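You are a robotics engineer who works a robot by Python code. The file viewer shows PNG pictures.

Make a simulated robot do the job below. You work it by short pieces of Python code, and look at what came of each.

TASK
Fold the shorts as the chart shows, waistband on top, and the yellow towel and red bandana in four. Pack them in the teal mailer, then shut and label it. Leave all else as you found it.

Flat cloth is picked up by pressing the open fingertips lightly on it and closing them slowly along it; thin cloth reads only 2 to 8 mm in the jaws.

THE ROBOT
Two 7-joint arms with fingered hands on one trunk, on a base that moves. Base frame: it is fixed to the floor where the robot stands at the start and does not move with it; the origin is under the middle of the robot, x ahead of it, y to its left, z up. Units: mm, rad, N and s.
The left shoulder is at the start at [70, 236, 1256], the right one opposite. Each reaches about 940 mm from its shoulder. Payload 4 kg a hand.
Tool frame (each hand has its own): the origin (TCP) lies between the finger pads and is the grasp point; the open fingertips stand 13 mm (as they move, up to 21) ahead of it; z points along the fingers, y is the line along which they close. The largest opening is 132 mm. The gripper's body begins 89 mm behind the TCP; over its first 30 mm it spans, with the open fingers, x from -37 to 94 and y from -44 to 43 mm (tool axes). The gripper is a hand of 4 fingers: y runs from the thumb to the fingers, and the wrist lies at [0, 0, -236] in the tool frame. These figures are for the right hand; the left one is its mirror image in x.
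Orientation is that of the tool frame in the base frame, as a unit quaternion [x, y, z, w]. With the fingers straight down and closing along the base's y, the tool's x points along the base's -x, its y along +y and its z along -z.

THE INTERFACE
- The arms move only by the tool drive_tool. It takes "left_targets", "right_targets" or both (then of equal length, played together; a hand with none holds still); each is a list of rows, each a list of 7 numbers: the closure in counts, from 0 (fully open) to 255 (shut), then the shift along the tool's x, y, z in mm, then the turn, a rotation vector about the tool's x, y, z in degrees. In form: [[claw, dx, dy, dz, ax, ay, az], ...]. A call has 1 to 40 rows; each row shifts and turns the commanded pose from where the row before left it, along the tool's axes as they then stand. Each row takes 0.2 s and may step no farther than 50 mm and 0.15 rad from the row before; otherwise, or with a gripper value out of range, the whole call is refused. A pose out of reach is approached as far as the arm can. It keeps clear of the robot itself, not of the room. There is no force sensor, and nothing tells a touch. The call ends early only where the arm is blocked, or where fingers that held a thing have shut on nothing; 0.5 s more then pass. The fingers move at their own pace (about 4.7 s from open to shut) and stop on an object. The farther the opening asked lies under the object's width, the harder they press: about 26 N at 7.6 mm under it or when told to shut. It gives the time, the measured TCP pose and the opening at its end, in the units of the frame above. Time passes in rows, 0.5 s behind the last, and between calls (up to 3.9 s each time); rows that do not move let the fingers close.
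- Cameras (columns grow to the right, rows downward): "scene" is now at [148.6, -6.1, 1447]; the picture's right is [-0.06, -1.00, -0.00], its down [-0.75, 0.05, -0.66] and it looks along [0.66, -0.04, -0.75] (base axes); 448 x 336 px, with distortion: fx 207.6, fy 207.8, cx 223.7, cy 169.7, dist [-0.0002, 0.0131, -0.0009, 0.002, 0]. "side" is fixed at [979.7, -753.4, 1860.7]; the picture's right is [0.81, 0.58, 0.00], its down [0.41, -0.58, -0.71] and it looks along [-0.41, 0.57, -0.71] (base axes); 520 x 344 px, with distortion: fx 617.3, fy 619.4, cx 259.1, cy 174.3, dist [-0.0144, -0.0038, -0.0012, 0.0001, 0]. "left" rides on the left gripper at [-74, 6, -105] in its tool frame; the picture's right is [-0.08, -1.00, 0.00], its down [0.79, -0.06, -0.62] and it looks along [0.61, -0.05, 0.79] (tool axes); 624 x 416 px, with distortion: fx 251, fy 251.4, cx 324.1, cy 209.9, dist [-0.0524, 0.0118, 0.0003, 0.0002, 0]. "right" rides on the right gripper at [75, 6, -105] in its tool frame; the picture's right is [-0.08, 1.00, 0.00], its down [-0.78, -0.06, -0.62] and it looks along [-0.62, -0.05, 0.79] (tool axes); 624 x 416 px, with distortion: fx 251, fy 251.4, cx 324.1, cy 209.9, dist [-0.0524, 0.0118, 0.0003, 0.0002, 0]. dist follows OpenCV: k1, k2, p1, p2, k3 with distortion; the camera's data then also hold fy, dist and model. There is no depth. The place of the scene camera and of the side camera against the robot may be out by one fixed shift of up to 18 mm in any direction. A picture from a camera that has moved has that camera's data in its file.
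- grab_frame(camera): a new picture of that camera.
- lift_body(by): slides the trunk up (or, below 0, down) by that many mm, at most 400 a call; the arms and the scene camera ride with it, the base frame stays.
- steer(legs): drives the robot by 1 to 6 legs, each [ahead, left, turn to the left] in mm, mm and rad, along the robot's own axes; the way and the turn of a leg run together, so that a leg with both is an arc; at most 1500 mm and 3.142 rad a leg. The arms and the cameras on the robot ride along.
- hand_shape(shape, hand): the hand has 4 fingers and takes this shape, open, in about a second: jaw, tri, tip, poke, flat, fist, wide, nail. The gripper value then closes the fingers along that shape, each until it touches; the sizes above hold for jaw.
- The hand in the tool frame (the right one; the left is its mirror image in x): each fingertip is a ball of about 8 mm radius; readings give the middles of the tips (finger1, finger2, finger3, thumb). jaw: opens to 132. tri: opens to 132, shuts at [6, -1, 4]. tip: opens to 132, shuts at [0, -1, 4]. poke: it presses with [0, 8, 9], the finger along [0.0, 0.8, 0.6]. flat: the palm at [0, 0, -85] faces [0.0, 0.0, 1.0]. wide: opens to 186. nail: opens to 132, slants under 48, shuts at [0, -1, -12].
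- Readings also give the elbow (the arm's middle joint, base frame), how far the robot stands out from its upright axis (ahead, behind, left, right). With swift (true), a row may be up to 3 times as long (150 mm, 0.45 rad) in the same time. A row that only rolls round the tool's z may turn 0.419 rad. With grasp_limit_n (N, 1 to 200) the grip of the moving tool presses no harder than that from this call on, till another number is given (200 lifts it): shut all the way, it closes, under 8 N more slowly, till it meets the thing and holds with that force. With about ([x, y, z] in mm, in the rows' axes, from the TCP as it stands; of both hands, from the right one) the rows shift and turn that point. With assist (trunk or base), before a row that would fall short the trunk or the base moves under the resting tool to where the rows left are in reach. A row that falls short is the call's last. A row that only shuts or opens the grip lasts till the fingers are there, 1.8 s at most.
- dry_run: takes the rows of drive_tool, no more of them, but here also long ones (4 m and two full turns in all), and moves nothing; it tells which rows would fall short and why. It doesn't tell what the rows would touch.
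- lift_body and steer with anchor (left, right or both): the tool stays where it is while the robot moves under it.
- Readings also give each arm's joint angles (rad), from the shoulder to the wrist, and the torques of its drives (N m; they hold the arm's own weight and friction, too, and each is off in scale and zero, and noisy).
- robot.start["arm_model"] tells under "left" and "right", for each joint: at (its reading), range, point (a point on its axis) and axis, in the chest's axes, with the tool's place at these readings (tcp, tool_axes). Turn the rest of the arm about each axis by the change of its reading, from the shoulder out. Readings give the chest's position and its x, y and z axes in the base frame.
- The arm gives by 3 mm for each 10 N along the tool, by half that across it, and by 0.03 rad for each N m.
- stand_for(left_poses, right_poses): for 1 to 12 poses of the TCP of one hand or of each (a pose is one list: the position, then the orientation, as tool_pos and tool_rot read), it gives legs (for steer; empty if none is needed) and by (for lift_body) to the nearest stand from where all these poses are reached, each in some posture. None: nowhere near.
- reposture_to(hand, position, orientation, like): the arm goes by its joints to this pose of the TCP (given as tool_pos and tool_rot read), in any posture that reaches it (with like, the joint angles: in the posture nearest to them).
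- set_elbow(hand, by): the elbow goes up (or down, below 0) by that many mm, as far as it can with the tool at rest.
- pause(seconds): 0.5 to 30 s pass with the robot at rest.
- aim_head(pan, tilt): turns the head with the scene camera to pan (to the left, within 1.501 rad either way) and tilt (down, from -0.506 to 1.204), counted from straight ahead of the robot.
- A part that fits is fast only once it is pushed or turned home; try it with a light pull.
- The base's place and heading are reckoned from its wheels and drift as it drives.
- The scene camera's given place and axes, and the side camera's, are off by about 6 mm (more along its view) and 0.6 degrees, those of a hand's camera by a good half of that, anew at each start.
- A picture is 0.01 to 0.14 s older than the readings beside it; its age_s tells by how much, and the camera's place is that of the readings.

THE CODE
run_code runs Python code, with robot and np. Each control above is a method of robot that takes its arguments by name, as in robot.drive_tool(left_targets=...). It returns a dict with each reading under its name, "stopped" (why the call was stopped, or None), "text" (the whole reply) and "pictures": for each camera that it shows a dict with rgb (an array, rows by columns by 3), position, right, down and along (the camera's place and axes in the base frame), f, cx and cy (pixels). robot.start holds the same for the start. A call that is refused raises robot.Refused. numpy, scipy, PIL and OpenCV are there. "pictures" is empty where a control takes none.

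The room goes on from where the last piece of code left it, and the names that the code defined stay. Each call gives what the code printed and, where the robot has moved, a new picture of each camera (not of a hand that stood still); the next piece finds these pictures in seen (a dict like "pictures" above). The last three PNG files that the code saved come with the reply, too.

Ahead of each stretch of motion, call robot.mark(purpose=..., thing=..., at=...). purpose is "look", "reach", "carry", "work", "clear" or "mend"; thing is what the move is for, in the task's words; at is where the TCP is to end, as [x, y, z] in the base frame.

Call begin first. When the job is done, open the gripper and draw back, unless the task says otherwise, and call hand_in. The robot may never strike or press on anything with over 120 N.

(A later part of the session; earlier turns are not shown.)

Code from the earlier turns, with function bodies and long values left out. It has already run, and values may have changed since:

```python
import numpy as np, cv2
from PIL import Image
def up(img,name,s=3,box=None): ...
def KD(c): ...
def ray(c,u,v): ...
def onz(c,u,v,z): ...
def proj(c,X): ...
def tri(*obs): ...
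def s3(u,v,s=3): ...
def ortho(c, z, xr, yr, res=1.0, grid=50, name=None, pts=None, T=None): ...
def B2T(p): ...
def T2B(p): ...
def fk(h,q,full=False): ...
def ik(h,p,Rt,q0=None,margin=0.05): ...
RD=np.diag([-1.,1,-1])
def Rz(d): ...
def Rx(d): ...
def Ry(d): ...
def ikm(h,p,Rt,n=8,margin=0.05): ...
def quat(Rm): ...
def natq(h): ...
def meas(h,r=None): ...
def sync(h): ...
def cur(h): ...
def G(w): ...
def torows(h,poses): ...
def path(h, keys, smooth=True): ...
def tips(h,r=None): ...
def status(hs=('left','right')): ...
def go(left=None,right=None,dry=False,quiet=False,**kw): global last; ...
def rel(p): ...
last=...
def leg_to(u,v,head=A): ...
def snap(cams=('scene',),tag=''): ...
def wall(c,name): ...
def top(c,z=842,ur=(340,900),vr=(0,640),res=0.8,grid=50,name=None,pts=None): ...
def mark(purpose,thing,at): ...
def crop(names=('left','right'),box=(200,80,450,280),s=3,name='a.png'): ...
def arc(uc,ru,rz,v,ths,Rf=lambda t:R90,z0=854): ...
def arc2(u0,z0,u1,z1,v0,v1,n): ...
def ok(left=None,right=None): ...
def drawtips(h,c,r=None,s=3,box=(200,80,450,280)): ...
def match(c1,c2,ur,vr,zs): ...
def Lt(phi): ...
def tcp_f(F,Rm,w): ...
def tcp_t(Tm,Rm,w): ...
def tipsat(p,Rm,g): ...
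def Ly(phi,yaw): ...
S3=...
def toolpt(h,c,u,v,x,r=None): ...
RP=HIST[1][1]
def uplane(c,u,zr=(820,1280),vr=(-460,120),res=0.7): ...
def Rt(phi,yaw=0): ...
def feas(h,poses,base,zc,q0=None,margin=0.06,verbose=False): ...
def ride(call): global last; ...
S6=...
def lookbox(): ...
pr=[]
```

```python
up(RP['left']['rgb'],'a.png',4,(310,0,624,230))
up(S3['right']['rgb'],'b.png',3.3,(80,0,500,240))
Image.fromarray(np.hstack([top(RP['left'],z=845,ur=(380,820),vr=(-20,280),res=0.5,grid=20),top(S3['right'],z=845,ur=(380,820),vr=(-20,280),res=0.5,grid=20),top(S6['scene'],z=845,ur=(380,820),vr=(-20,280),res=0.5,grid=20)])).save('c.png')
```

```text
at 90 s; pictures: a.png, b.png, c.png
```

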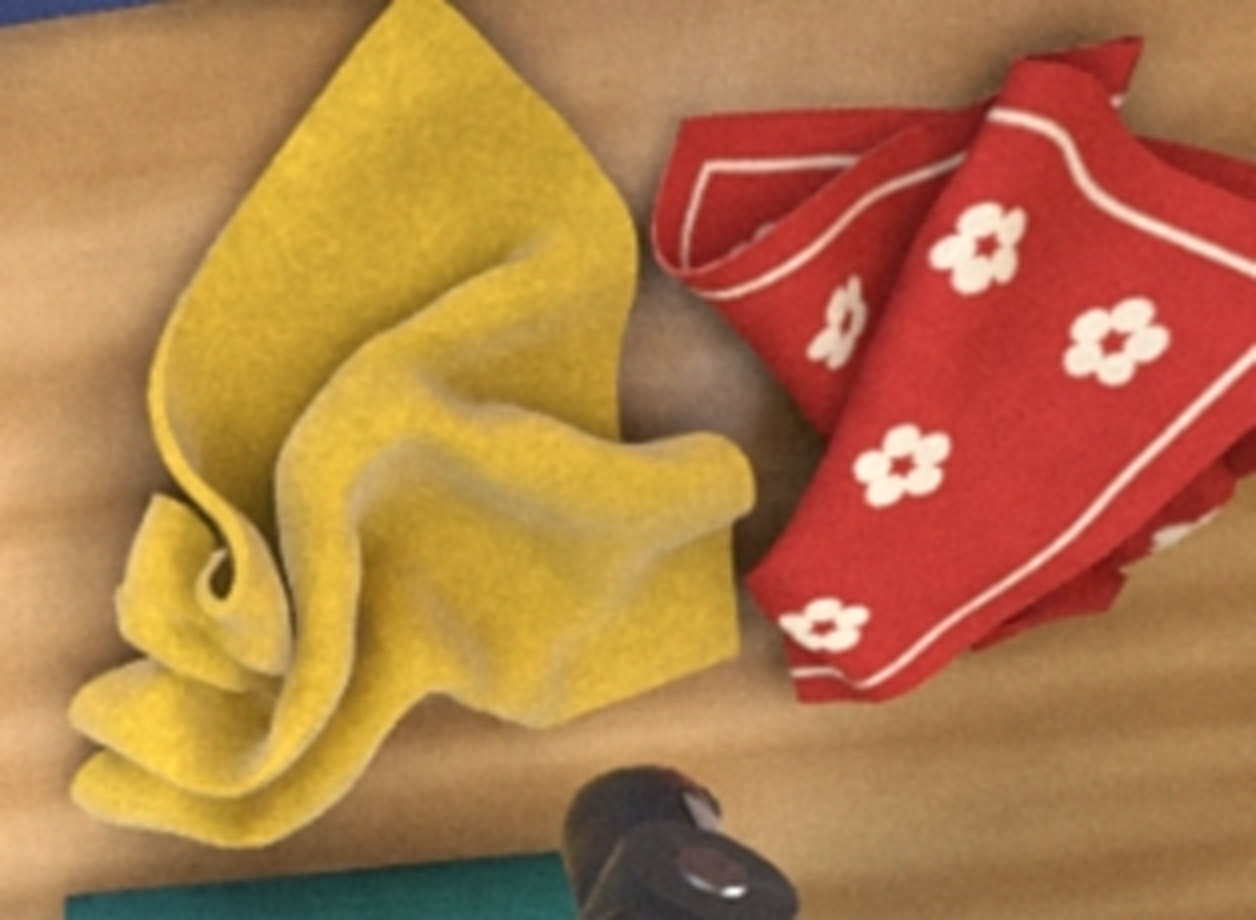

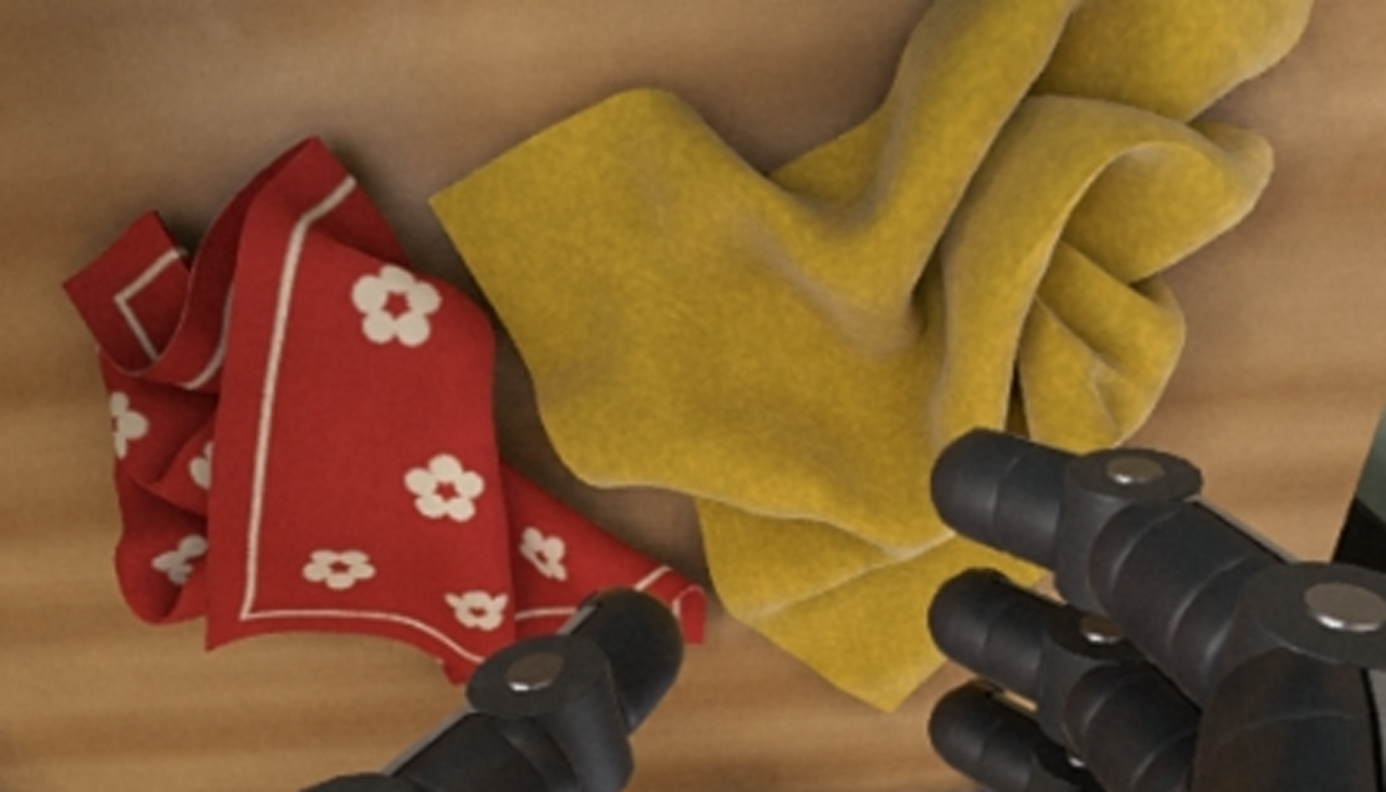

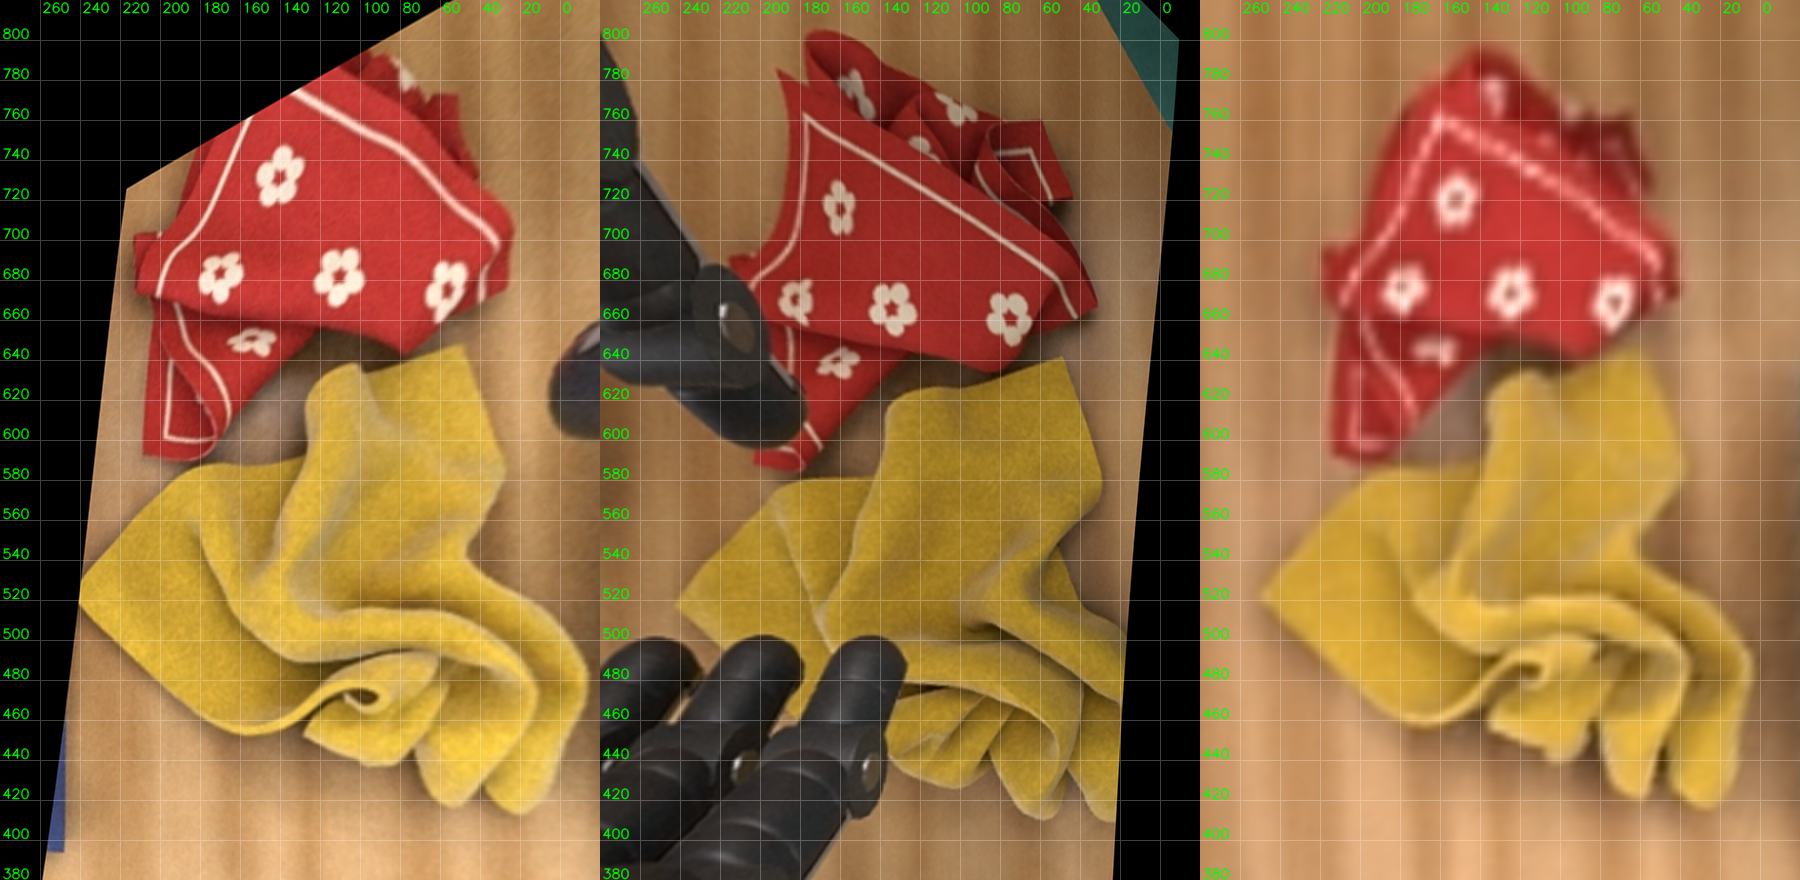

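```python
def Ry_(th,phi=0): return Rt(phi,th)
RAa=Rt(0,138)
tgA=tcp_f([513,203,872],RAa,27)
mark('reach','yellow towel (corner)',tgA-[0,0,25])
pr=path('right',[(4,[460,-172,975],Rt(-18,90),None),(5,[490,-110,1020],Rt(0,90),None),(5,[505,-20,1020],Rt(0,90),G(27))])
pl=path('left',[(8,[510,310,975],Rt(0,150),G(27)),(6,tgA,RAa,G(27))])
if ok(pl,pr): go(left=pl,right=pr)
S7=lookbox();S7.update(snap(('left',)))
top(S7['left'],z=842,ur=(440,620),vr=(130,310),res=0.25,grid=20,pts=tips('left'),name='c.png');print(tips('left'))
```

```text
t 93.8 stopped None base [34.3, 297.6, 0.202] chest z 1346.3
left p [528.3  218.66 877.1 ] err [ 0.58 -0.69  0.1 ] rot err deg [ 0.1  -0.31  0.18] w 27.5 g 203.0
   tips [[-22.9, 22.0, 4.8], [0.1, 21.6, 5.2], [22.4, 21.1, 4.5], [-0.1, -23.5, 3.5]] q [1.616, -0.106, -2.143, 1.574, -0.995, 0.037, 0.951] elbow [ 507.49  457.88 1344.8 ]
right p [ 505.42  -19.9  1019.9 ] err [ 0.42  0.1  -0.1 ] rot err deg [-0.14  0.18  0.13] w 28.4 g 203.0
   tips [[22.6, 21.0, 5.1], [0.0, 22.0, 5.2], [-22.7, 21.9, 5.2], [-0.3, -23.5, 3.3]] q [1.972, 1.066, -2.108, 2.217, -1.318, 0.044, -0.469] elbow [ 346.05 -240.88 1407.2 ]
[[496.59 217.55 872.13]
 [514.   202.51 871.79]
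 [530.94 188.01 872.56]
 [543.91 236.25 873.71]]
at 94 s; pictures: scene, right, left, side, a.png, b.png, c.png
```

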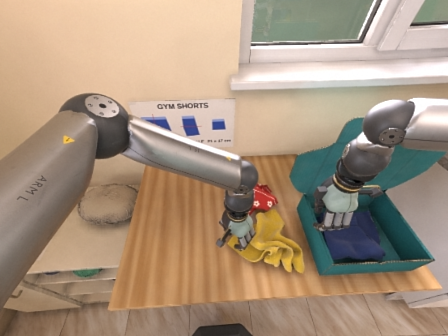

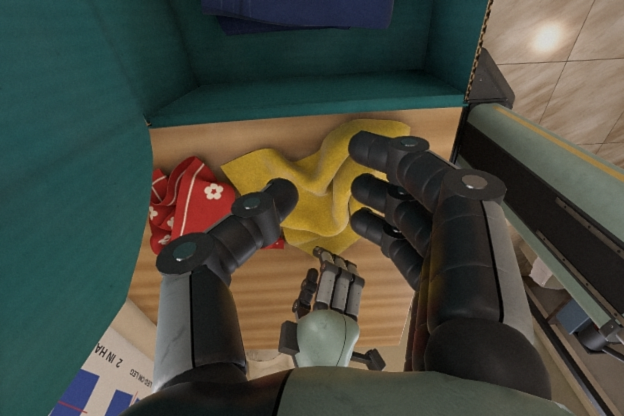

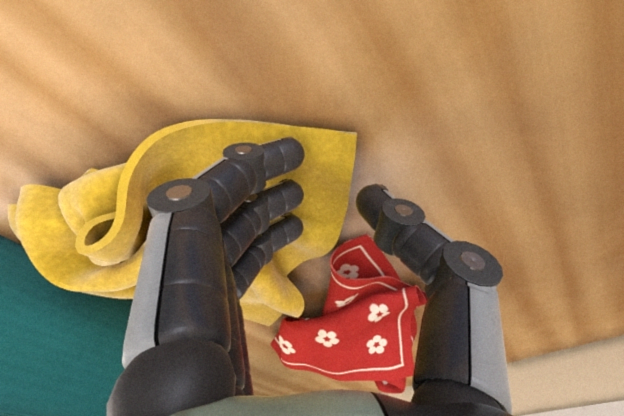

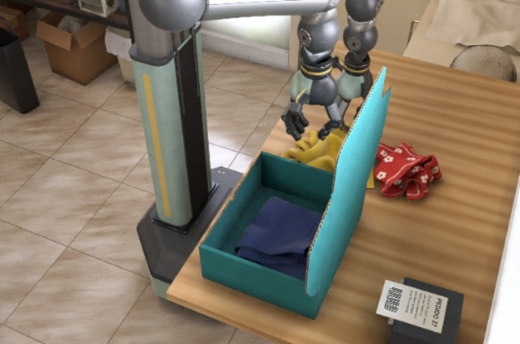

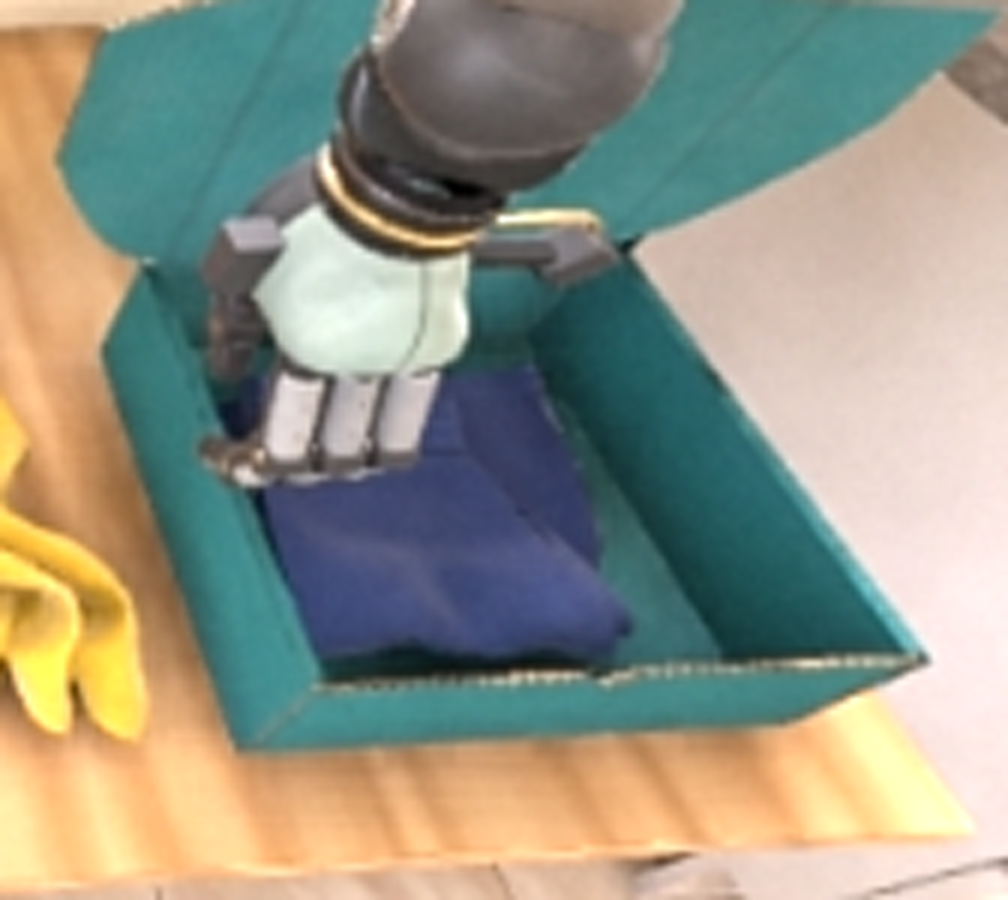

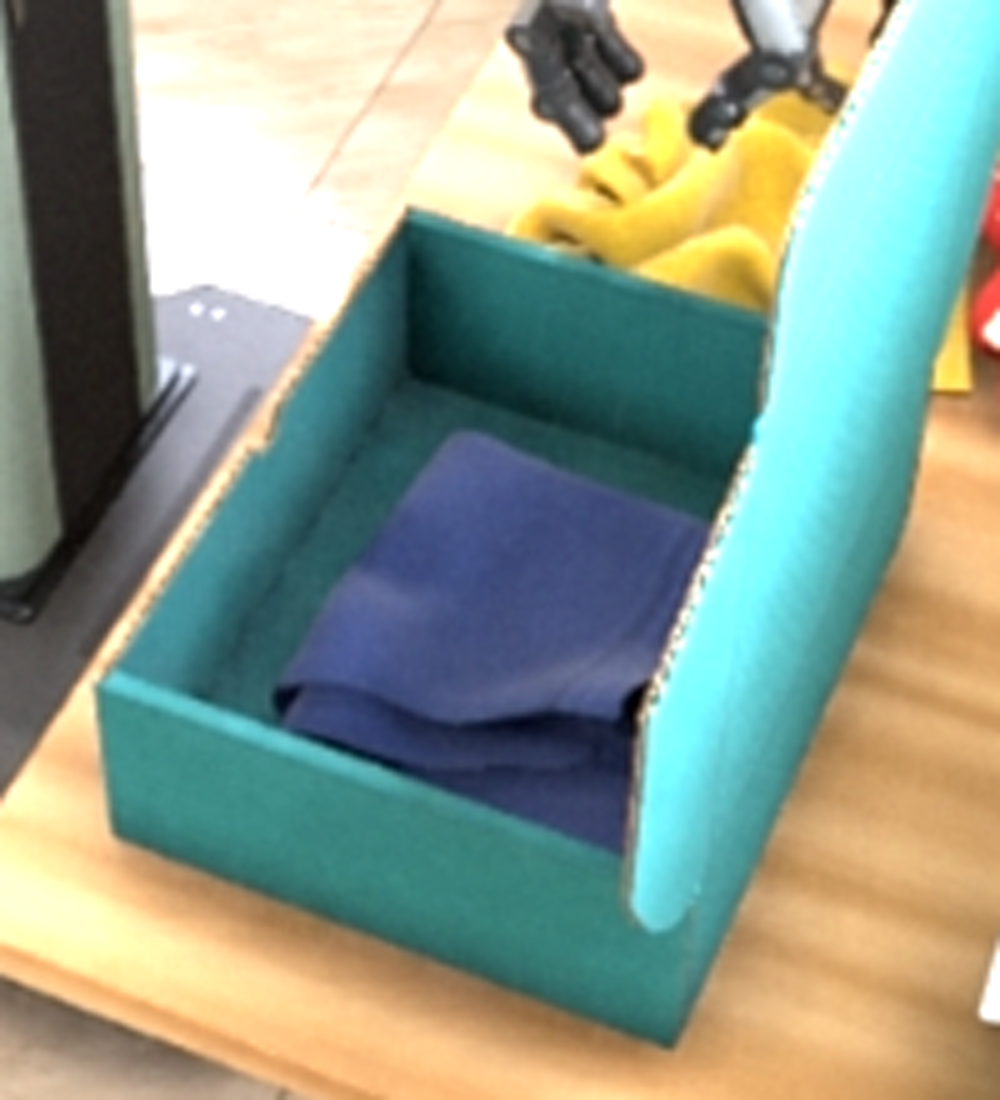

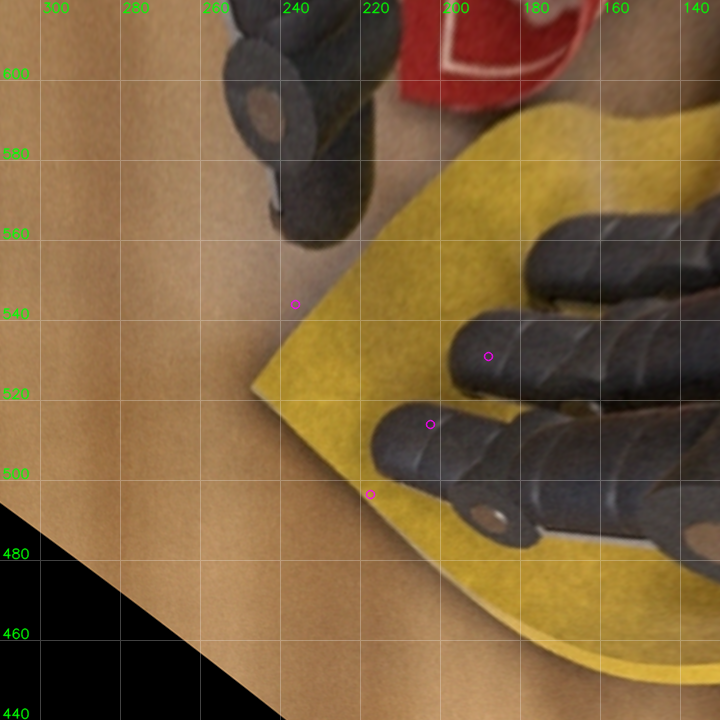

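```python
_snap=snap
def snap(cams=('scene',),tag=''):
    D=_snap(cams,tag)
    if 'left' in D: D['left']=dict(D['left'],cx=D['left']['cx']+5)
    return D
def pinch(h,Tm,yaw,w0,phi0=-5,phi1=-8,z=845.,share=0.3,n=None,down=(2,12),step=4.5):
    # thumb centre goes to Tm (u,v) at height z; the fingers stay nearly in place while the thumb sweeps in
    R0=Rt(phi0,yaw);out=path(h,[(down[0],tcp_t([Tm[0],Tm[1],z+down[1]],R0,w0),R0,G(w0)),(2,tcp_t([Tm[0],Tm[1],z],R0,w0),R0,G(w0))])
    d=(Rz(yaw)@RD)[:,1];n=n or int(np.ceil(w0/step))
    for i in range(1,n+3):
        s=min(i/n,1);w=w0*(1-s);we=max(w,4);Rm=Rt(phi0+(phi1-phi0)*s,yaw)
        Tc=np.array([Tm[0],Tm[1],z+0.7*s])+d*(w0-we)*(1-share)
        out.append((tcp_t(Tc,Rm,we),Rm,G(w)))
    return out
pl=pinch('left',(544.5,236.5),137,27)
go(left=pl,grasp_limit_n=12);print(tips('left'))
_=crop(('left',),box=(180,50,480,300),s=3.5)
```

```text
t 96.7 stopped None base [34.3, 297.6, 0.202] chest z 1346.1
left p [526.56 214.74 852.9 ] err [ 0.47 -2.02  2.13] rot err deg [ 0.02  0.01 -0.22] w 9.4 g 255.0
   tips [[-22.5, 9.4, 3.8], [-0.1, 12.2, 3.8], [23.4, 7.8, 3.3], [0.4, -8.9, 0.8]] q [1.557, -0.042, -2.168, 1.515, -0.871, 0.11, 0.82] elbow [ 509.71  479.78 1324.2 ]
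[[503.42 222.98 850.45]
 [517.85 205.62 850.83]
 [538.   192.75 850.71]
 [532.81 220.8  850.87]]
at 97 s; pictures: scene, left, side, a.png
```

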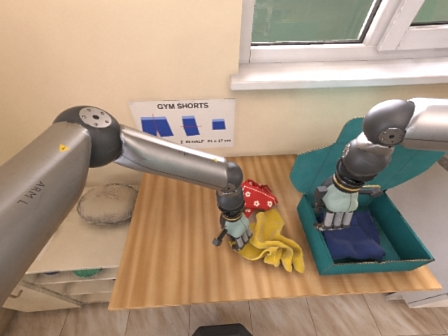

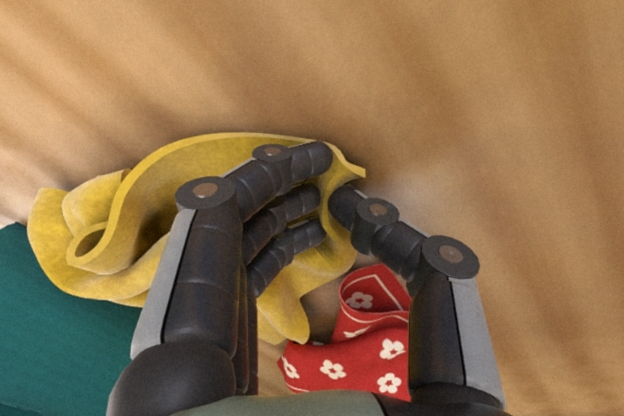

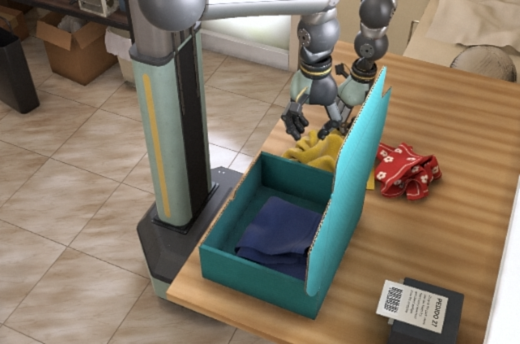

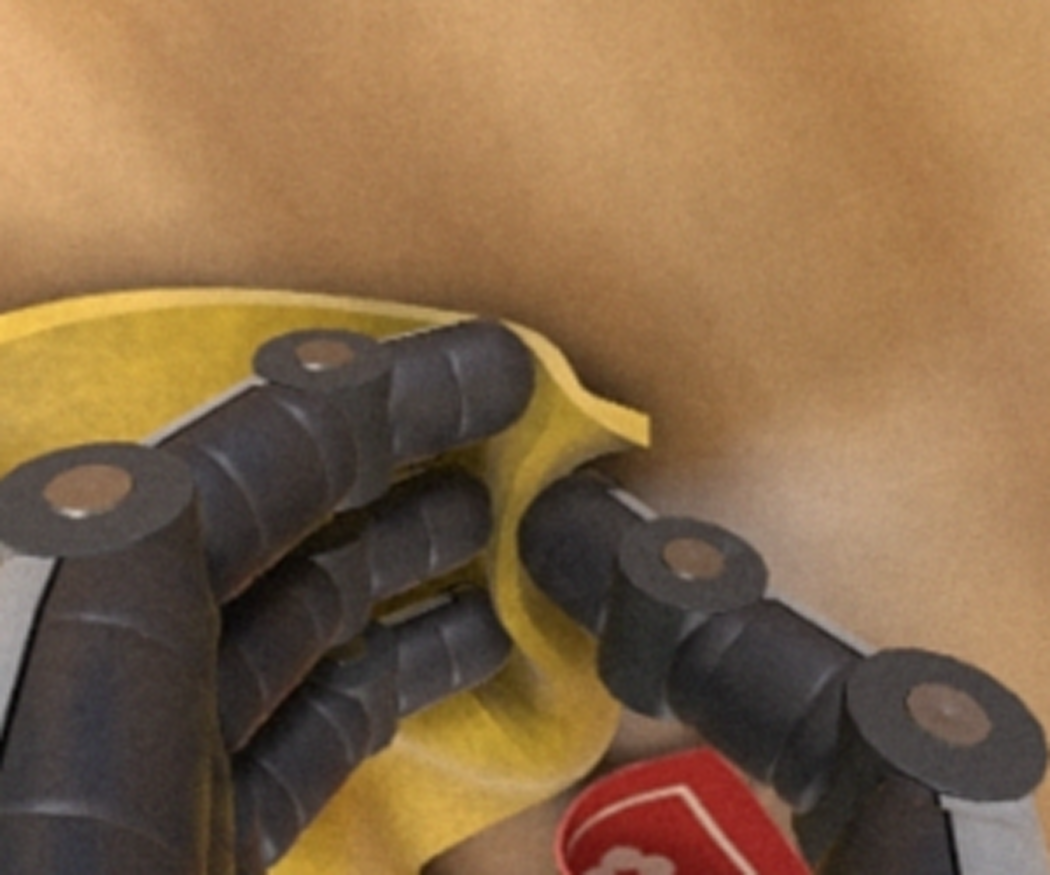

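```python
mark('work','yellow towel (spread)',[470,490,895.])
pl=path('left',[(2,[524,219,872],Rt(-6,137),255),(6,[492,360,900],Rt(0,120),255),(6,[472,490,895],Rt(0,108),255)])
if ok(pl): go(left=pl)
S8=snap(('scene','right','left'))
Image.fromarray(np.hstack([top(S8[c],z=843,ur=(330,820),vr=(0,560),res=0.7,grid=20) for c in ('scene','left')])).save('a.png')
```

```text
t 100.1 stopped None base [34.3, 297.6, 0.202] chest z 1346.1
left p [471.93 489.62 895.2 ] err [-0.07 -0.38  0.2 ] rot err deg [ 0.01 -0.16  0.1 ] w 2.3 g 255.0
   tips [[-22.5, 2.0, 2.5], [0.1, 12.9, 6.2], [22.9, 3.8, 2.2], [-0.1, -6.4, 2.2]] q [1.656, 0.731, -2.199, 2.175, -1.049, -0.262, 0.101] elbow [ 441.49  733.1  1351.  ]
at 100 s; pictures: scene, left, side, a.png
```

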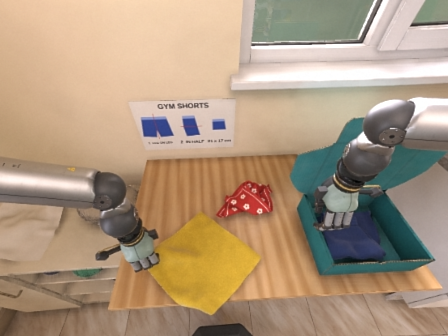

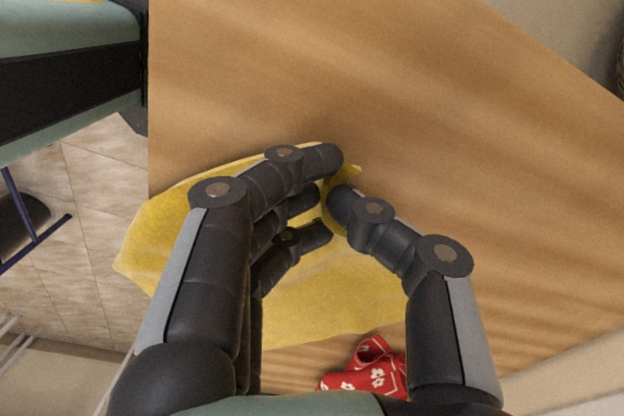

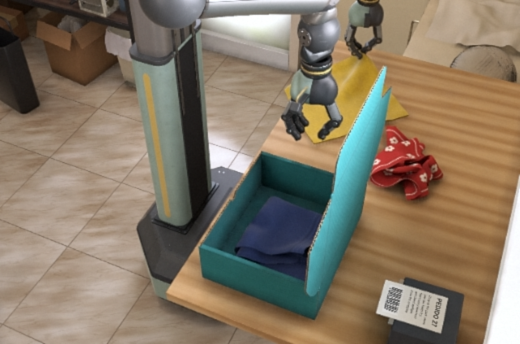

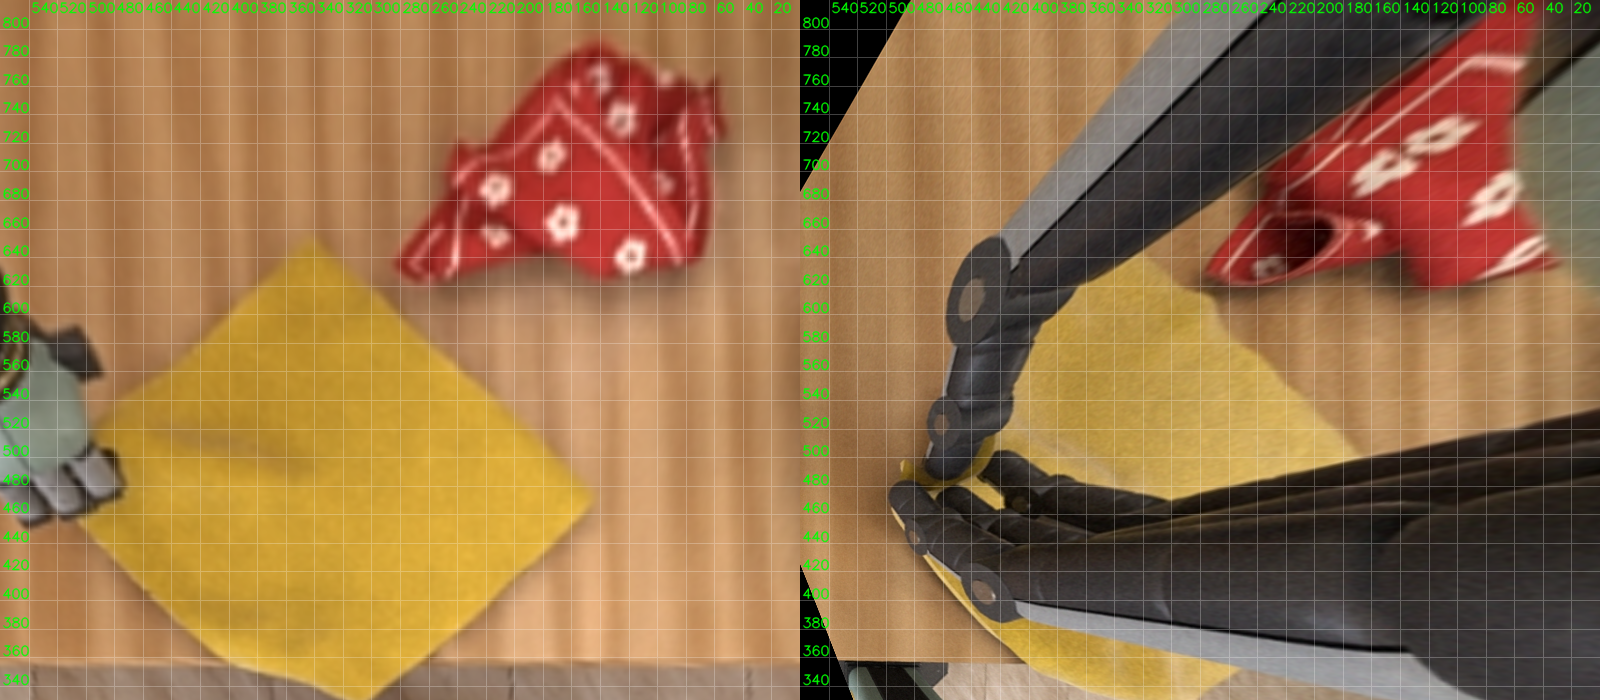

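```python
RB=Rt(-5,135);tg=tcp_t([645,358,875],RB,27)
mark('reach','yellow towel (second corner)',tg-[0,0,28])
pr=path('right',[(6,[560,160,1000],Rt(0,110),None),(8,tg,RB,G(27))])
if ok(None,pr): go(right=pr)
S8=snap(('right',))
top(S8['right'],z=843,ur=(540,720),vr=(250,430),res=0.25,grid=20,pts=tips('right'),name='c.png');print(tips('right'))
```

```text
t 103.4 stopped None base [34.3, 297.6, 0.202] chest z 1345.5
right p [629.87 344.44 880.1 ] err [ 0.86  2.43 -0.39] rot err deg [-0.13  0.28  0.17] w 28.6 g 203.0
   tips [[22.6, 21.0, 5.1], [0.0, 22.0, 5.2], [-22.7, 21.9, 5.2], [-0.3, -23.5, 3.3]] q [1.562, -0.227, -2.19, 1.031, -1.098, 0.339, -1.038] elbow [ 496.72  152.62 1324.  ]
[[630.82 313.35 876.92]
 [614.09 328.57 876.95]
 [598.06 344.65 876.98]
 [645.94 361.04 874.65]]
at 103 s; pictures: scene, right, side, c.png
```

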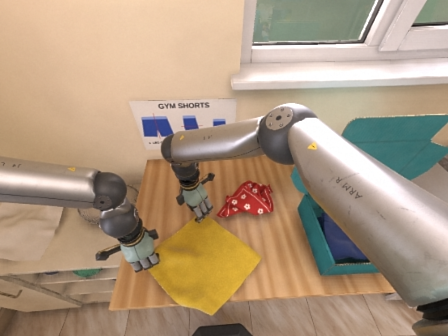

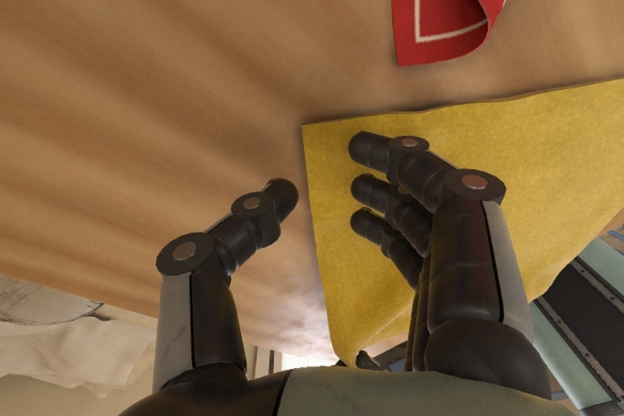

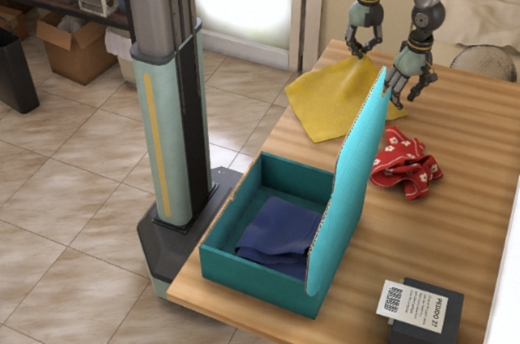

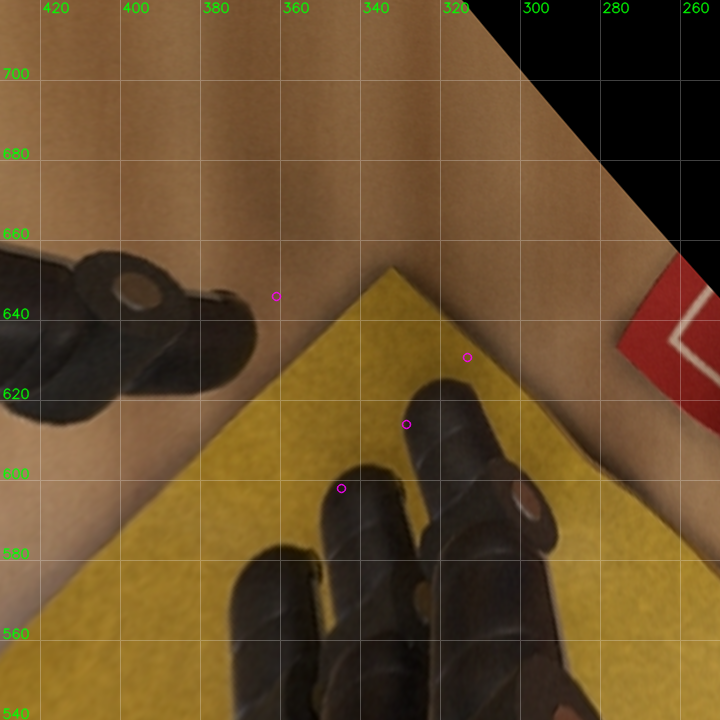

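```python
pr=pinch('right',(643,351),134,27)
go(right=pr,grasp_limit_n=10)
mark('work','yellow towel (spread)',[708,334,880.])
pl=path('left',[(2,[485,500,890],Rt(0,112),255),(5,[595,545,882],Rt(0,105),255),(5,[704,555,878],Rt(0,90),255)])
pr=path('right',[(2,[626,335,870],Rt(-5,132),255),(5,[662,338,878],Rt(0,110),255),(5,[708,334,878],Rt(0,90),255)])
print([round(np.linalg.norm(a[0]-b[0])) for a,b in zip(pl,pr)])
if last['right_gripper_width']>2 and ok(pl,pr): go(left=pl,right=pr,grasp_limit_n=10)
S8=snap(('scene','right','left'))
Image.fromarray(np.hstack([top(S8[c],z=843,ur=(330,780),vr=(220,620),res=0.7,grid=20) for c in ('left','scene','right')])).save('a.png')
```

```text
t 106.3 stopped None base [34.3, 297.6, 0.202] chest z 1346.2
right p [624.27 334.27 852.4 ] err [0.7  2.03 1.63] rot err deg [-0.12  0.11 -0.31] w 9.5 g 255.0
   tips [[23.6, 8.6, 4.6], [0.9, 11.4, 3.5], [-23.2, 9.1, 3.1], [0.4, -7.7, 1.3]] q [1.463, -0.264, -2.187, 0.885, -1.166, 0.333, -1.117] elbow [ 488.98  164.46 1293.  ]
[220, 218, 217, 216, 217, 218, 218, 217, 217, 218, 220, 221]
t 110.0 stopped None base [34.3, 297.6, 0.202] chest z 1345.8
left p [704.56 554.71 878.1 ] err [ 0.56 -0.29  0.1 ] rot err deg [ 0.13 -0.34 -0.11] w 1.4 g 255.0
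   tips [[-22.5, 2.0, 2.5], [0.1, 12.9, 6.2], [22.7, 3.5, 3.3], [-0.1, -6.4, 2.2]] q [1.6, 0.518, -2.185, 1.269, -0.993, 0.185, -0.77] elbow [ 479.21  670.15 1338.2 ]
right p [710.58 337.59 877.5 ] err [ 2.58  3.59 -0.5 ] rot err deg [-0.18 -0.14 -0.04] w 1.6 g 255.0
   tips [[23.0, 2.9, 3.3], [0.2, 12.3, 6.1], [-23.4, 4.2, 3.0], [0.2, -7.1, 2.0]] q [1.414, -0.298, -2.072, 0.536, -1.192, 0.295, -0.641] elbow [ 481.78  178.43 1280.9 ]
at 110 s; pictures: scene, right, left, side, a.png
```

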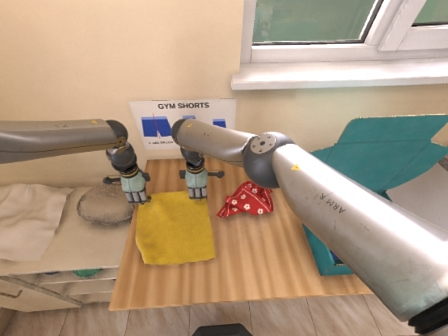

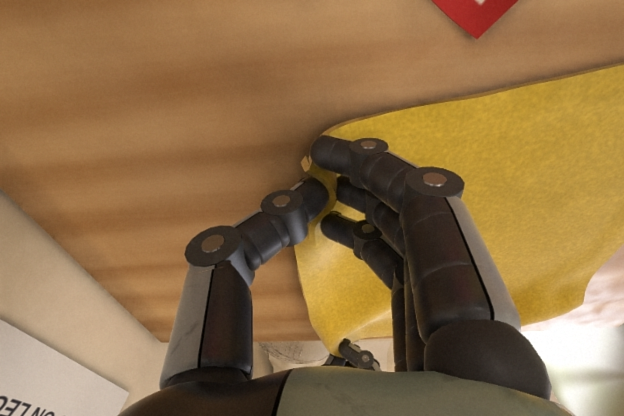

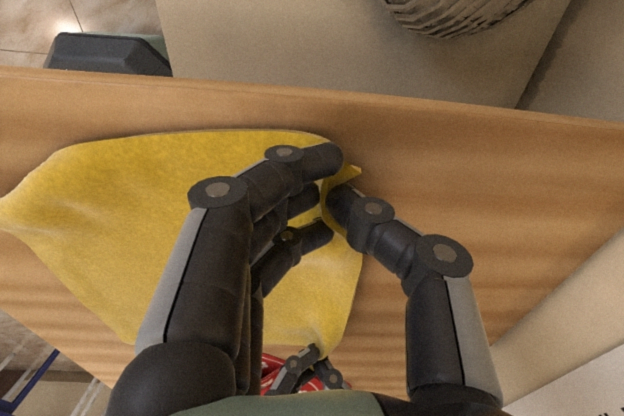

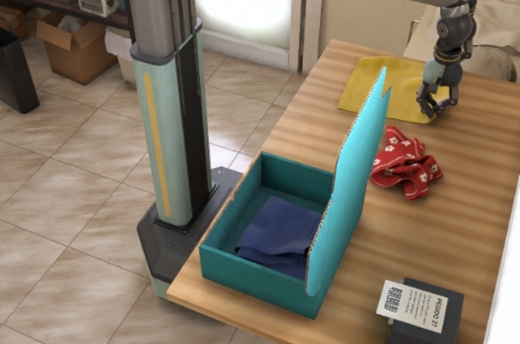

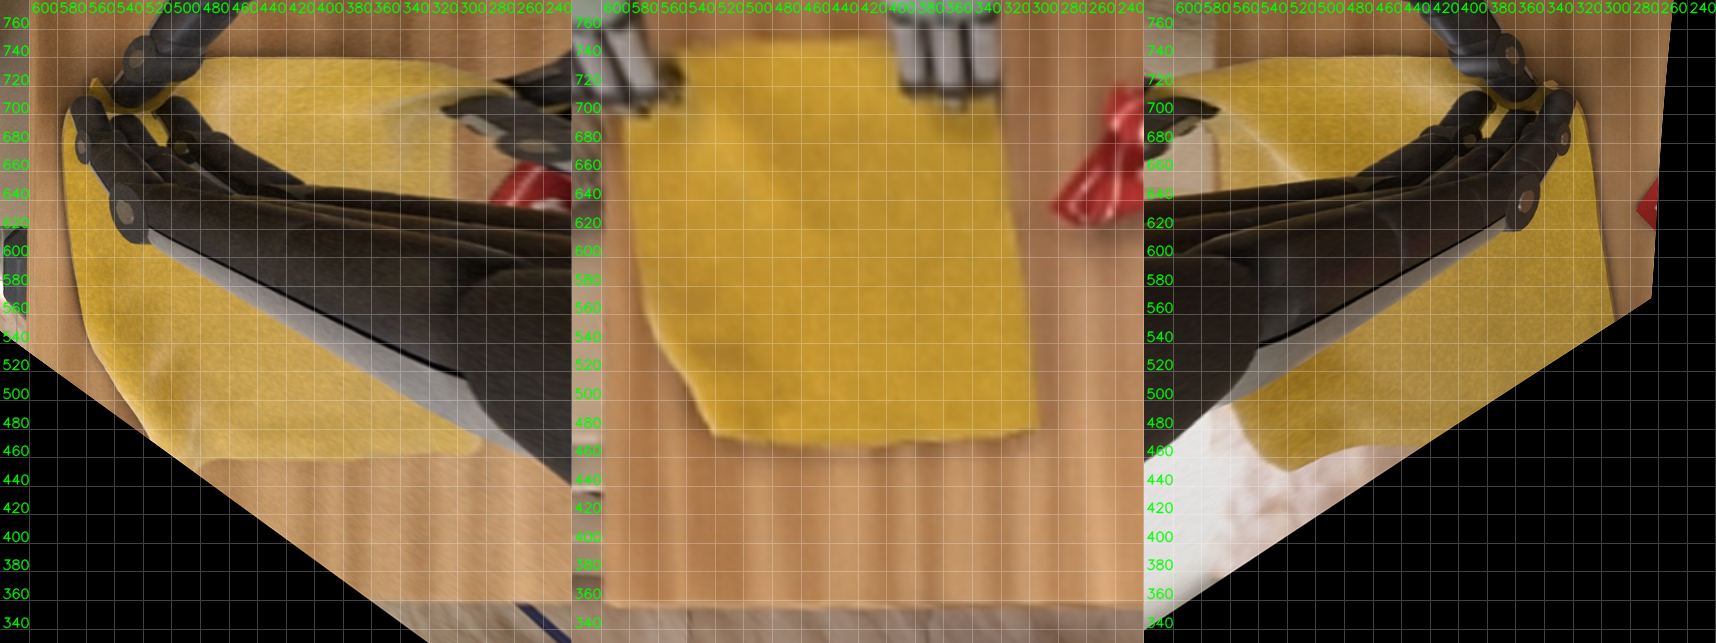

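```python
S8.update(snap(('side',)))
up(S8['scene']['rgb'],'a.png',10,(120,180,230,275));up(S8['side']['rgb'],'b.png',10,(325,45,440,135));up(S8['left']['rgb'],'c.png',5,(0,110,200,360))
```

```text
at 110 s; pictures: a.png, b.png, c.png
```

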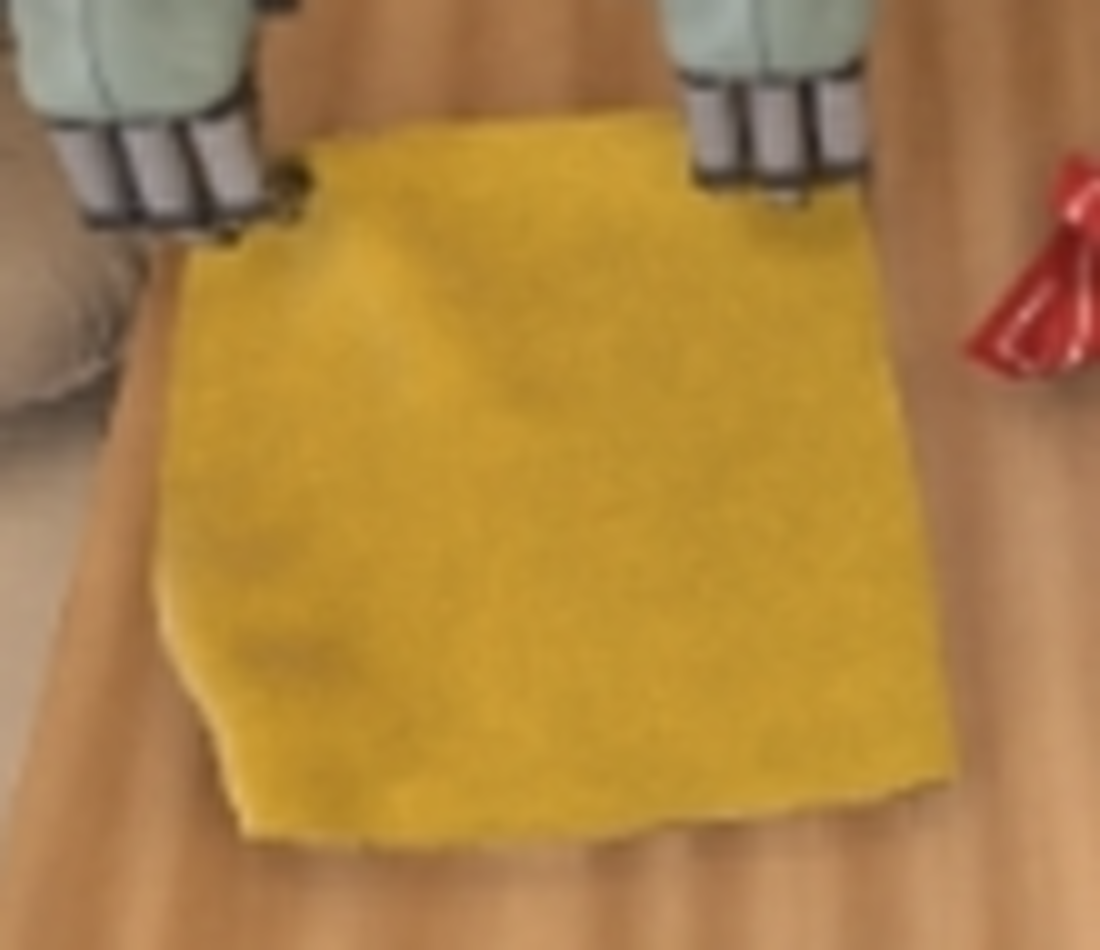

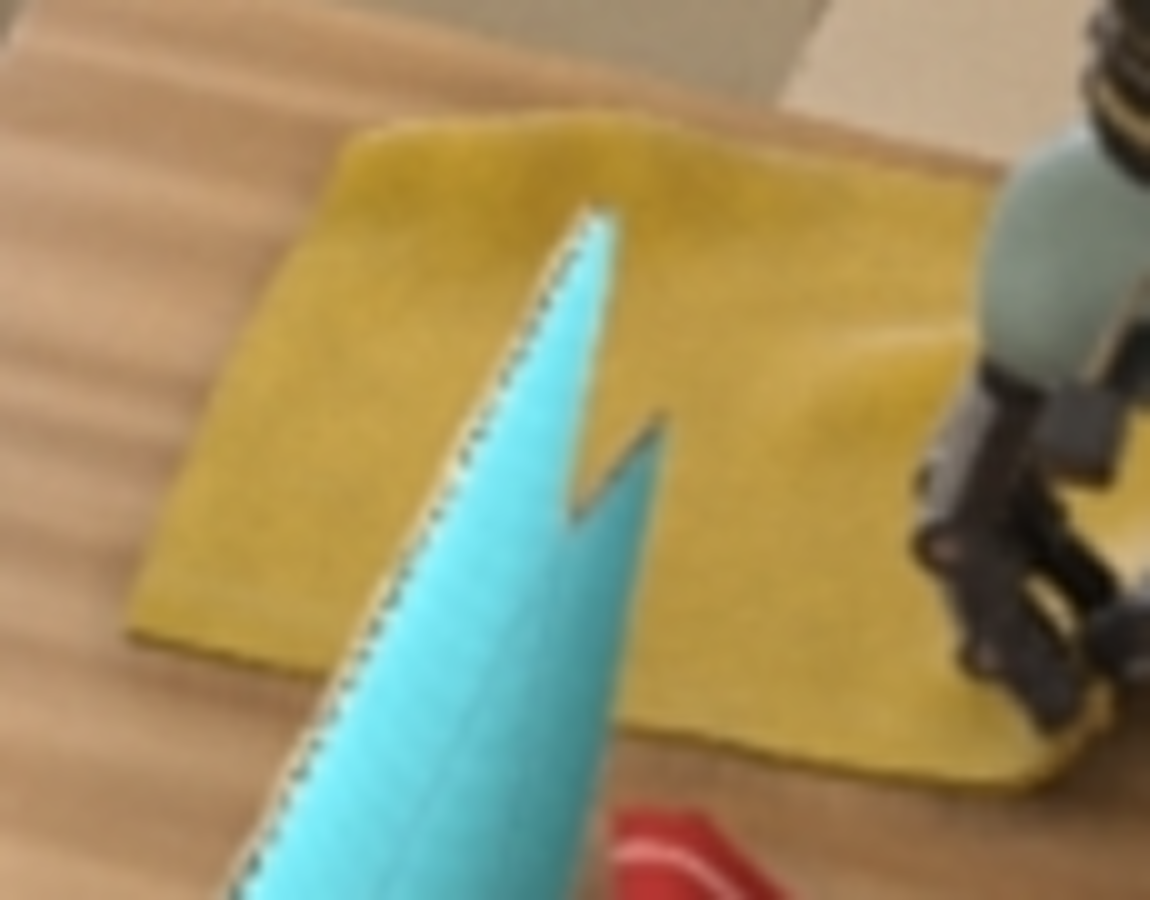

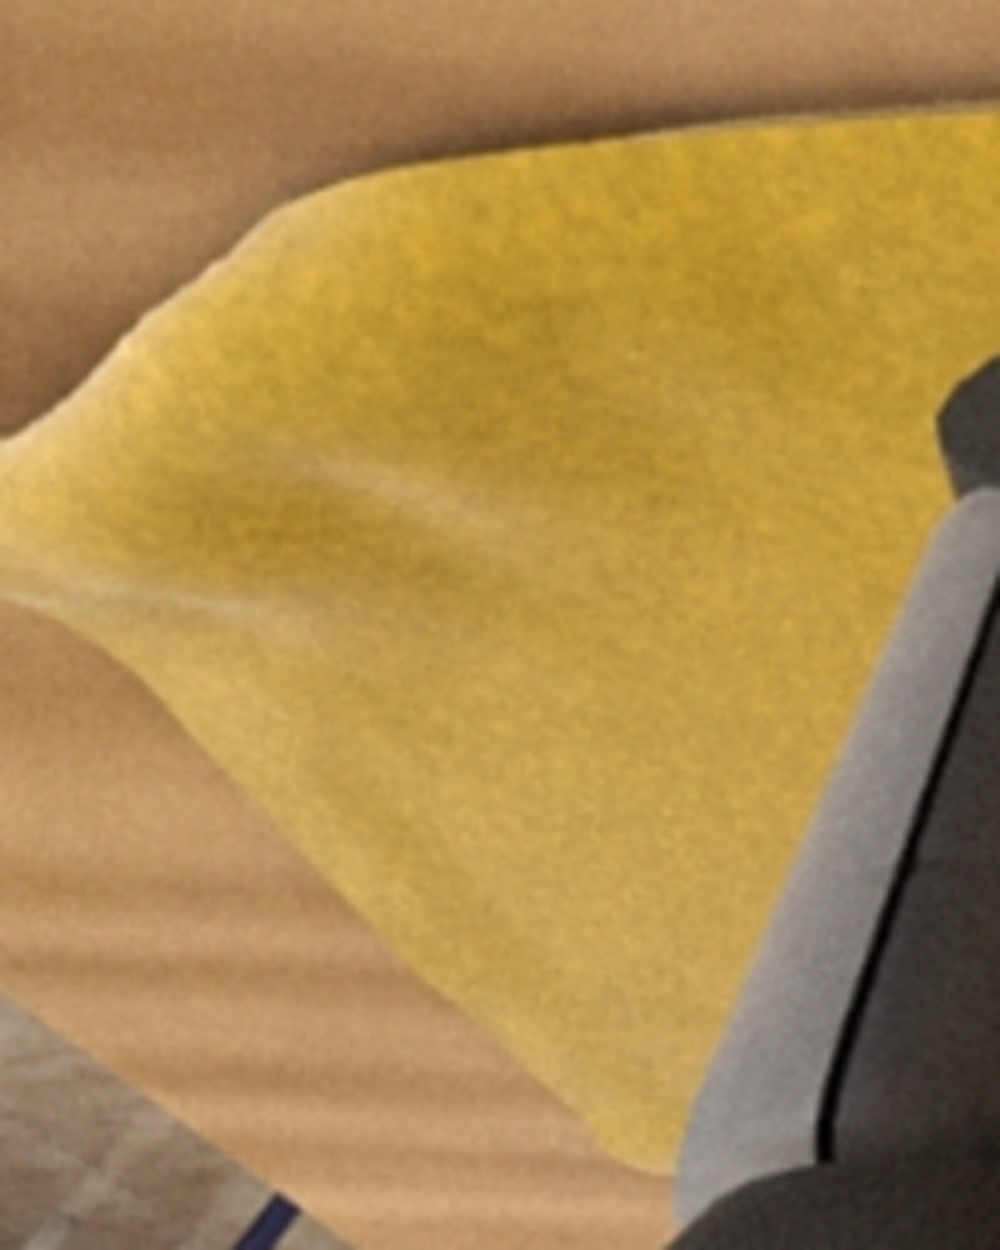

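```python
for u in (460,500,540):
  for phi in (0,15,30):
    for roll in (0,20):
      RL=Rx(-roll)@Rt(phi,90)
      PL=[(np.array([630,555,1000.]),Rt(phi/2,90)),(np.array([u,555,1112.]),RL)]
      PR=[(np.array([630,334,1000.]),Rt(phi/2,90)),(np.array([u,334,1112.]),Rt(phi,90))]
      print(u,phi,roll,[(float(feas('left',PL,(94,284),zc)[0]),float(feas('right',PR,(94,284),zc)[0])) for zc in (1346,1440)])
```

```text
460 0 0 [(0.0, 0.0), (0.0, 0.0)]
460 0 20 [(0.0, 0.0), (0.0, 0.0)]
460 15 0 [(48.9, 0.0), (33.3, 0.0)]
460 15 20 [(26.6, 0.0), (8.9, 0.0)]
460 30 0 [(103.9, 0.0), (82.3, 0.0)]
460 30 20 [(75.0, 0.0), (48.5, 0.0)]
500 0 0 [(0.0, 0.0), (0.0, 0.0)]
500 0 20 [(0.0, 0.0), (0.0, 0.0)]
500 15 0 [(12.5, 0.0), (0.0, 0.0)]
500 15 20 [(0.0, 0.0), (0.0, 0.0)]
500 30 0 [(67.1, 0.0), (43.4, 0.0)]
500 30 20 [(45.0, 0.0), (18.8, 0.0)]
540 0 0 [(0.0, 0.0), (0.0, 0.0)]
540 0 20 [(0.0, 0.0), (0.0, 0.0)]
540 15 0 [(0.0, 0.0), (0.0, 0.0)]
540 15 20 [(0.0, 0.0), (0.0, 0.0)]
540 30 0 [(28.8, 0.0), (2.8, 0.0)]
540 30 20 [(8.7, 0.0), (0.0, 0.0)]
at 110 s; pictures: none, as the robot has not moved
```

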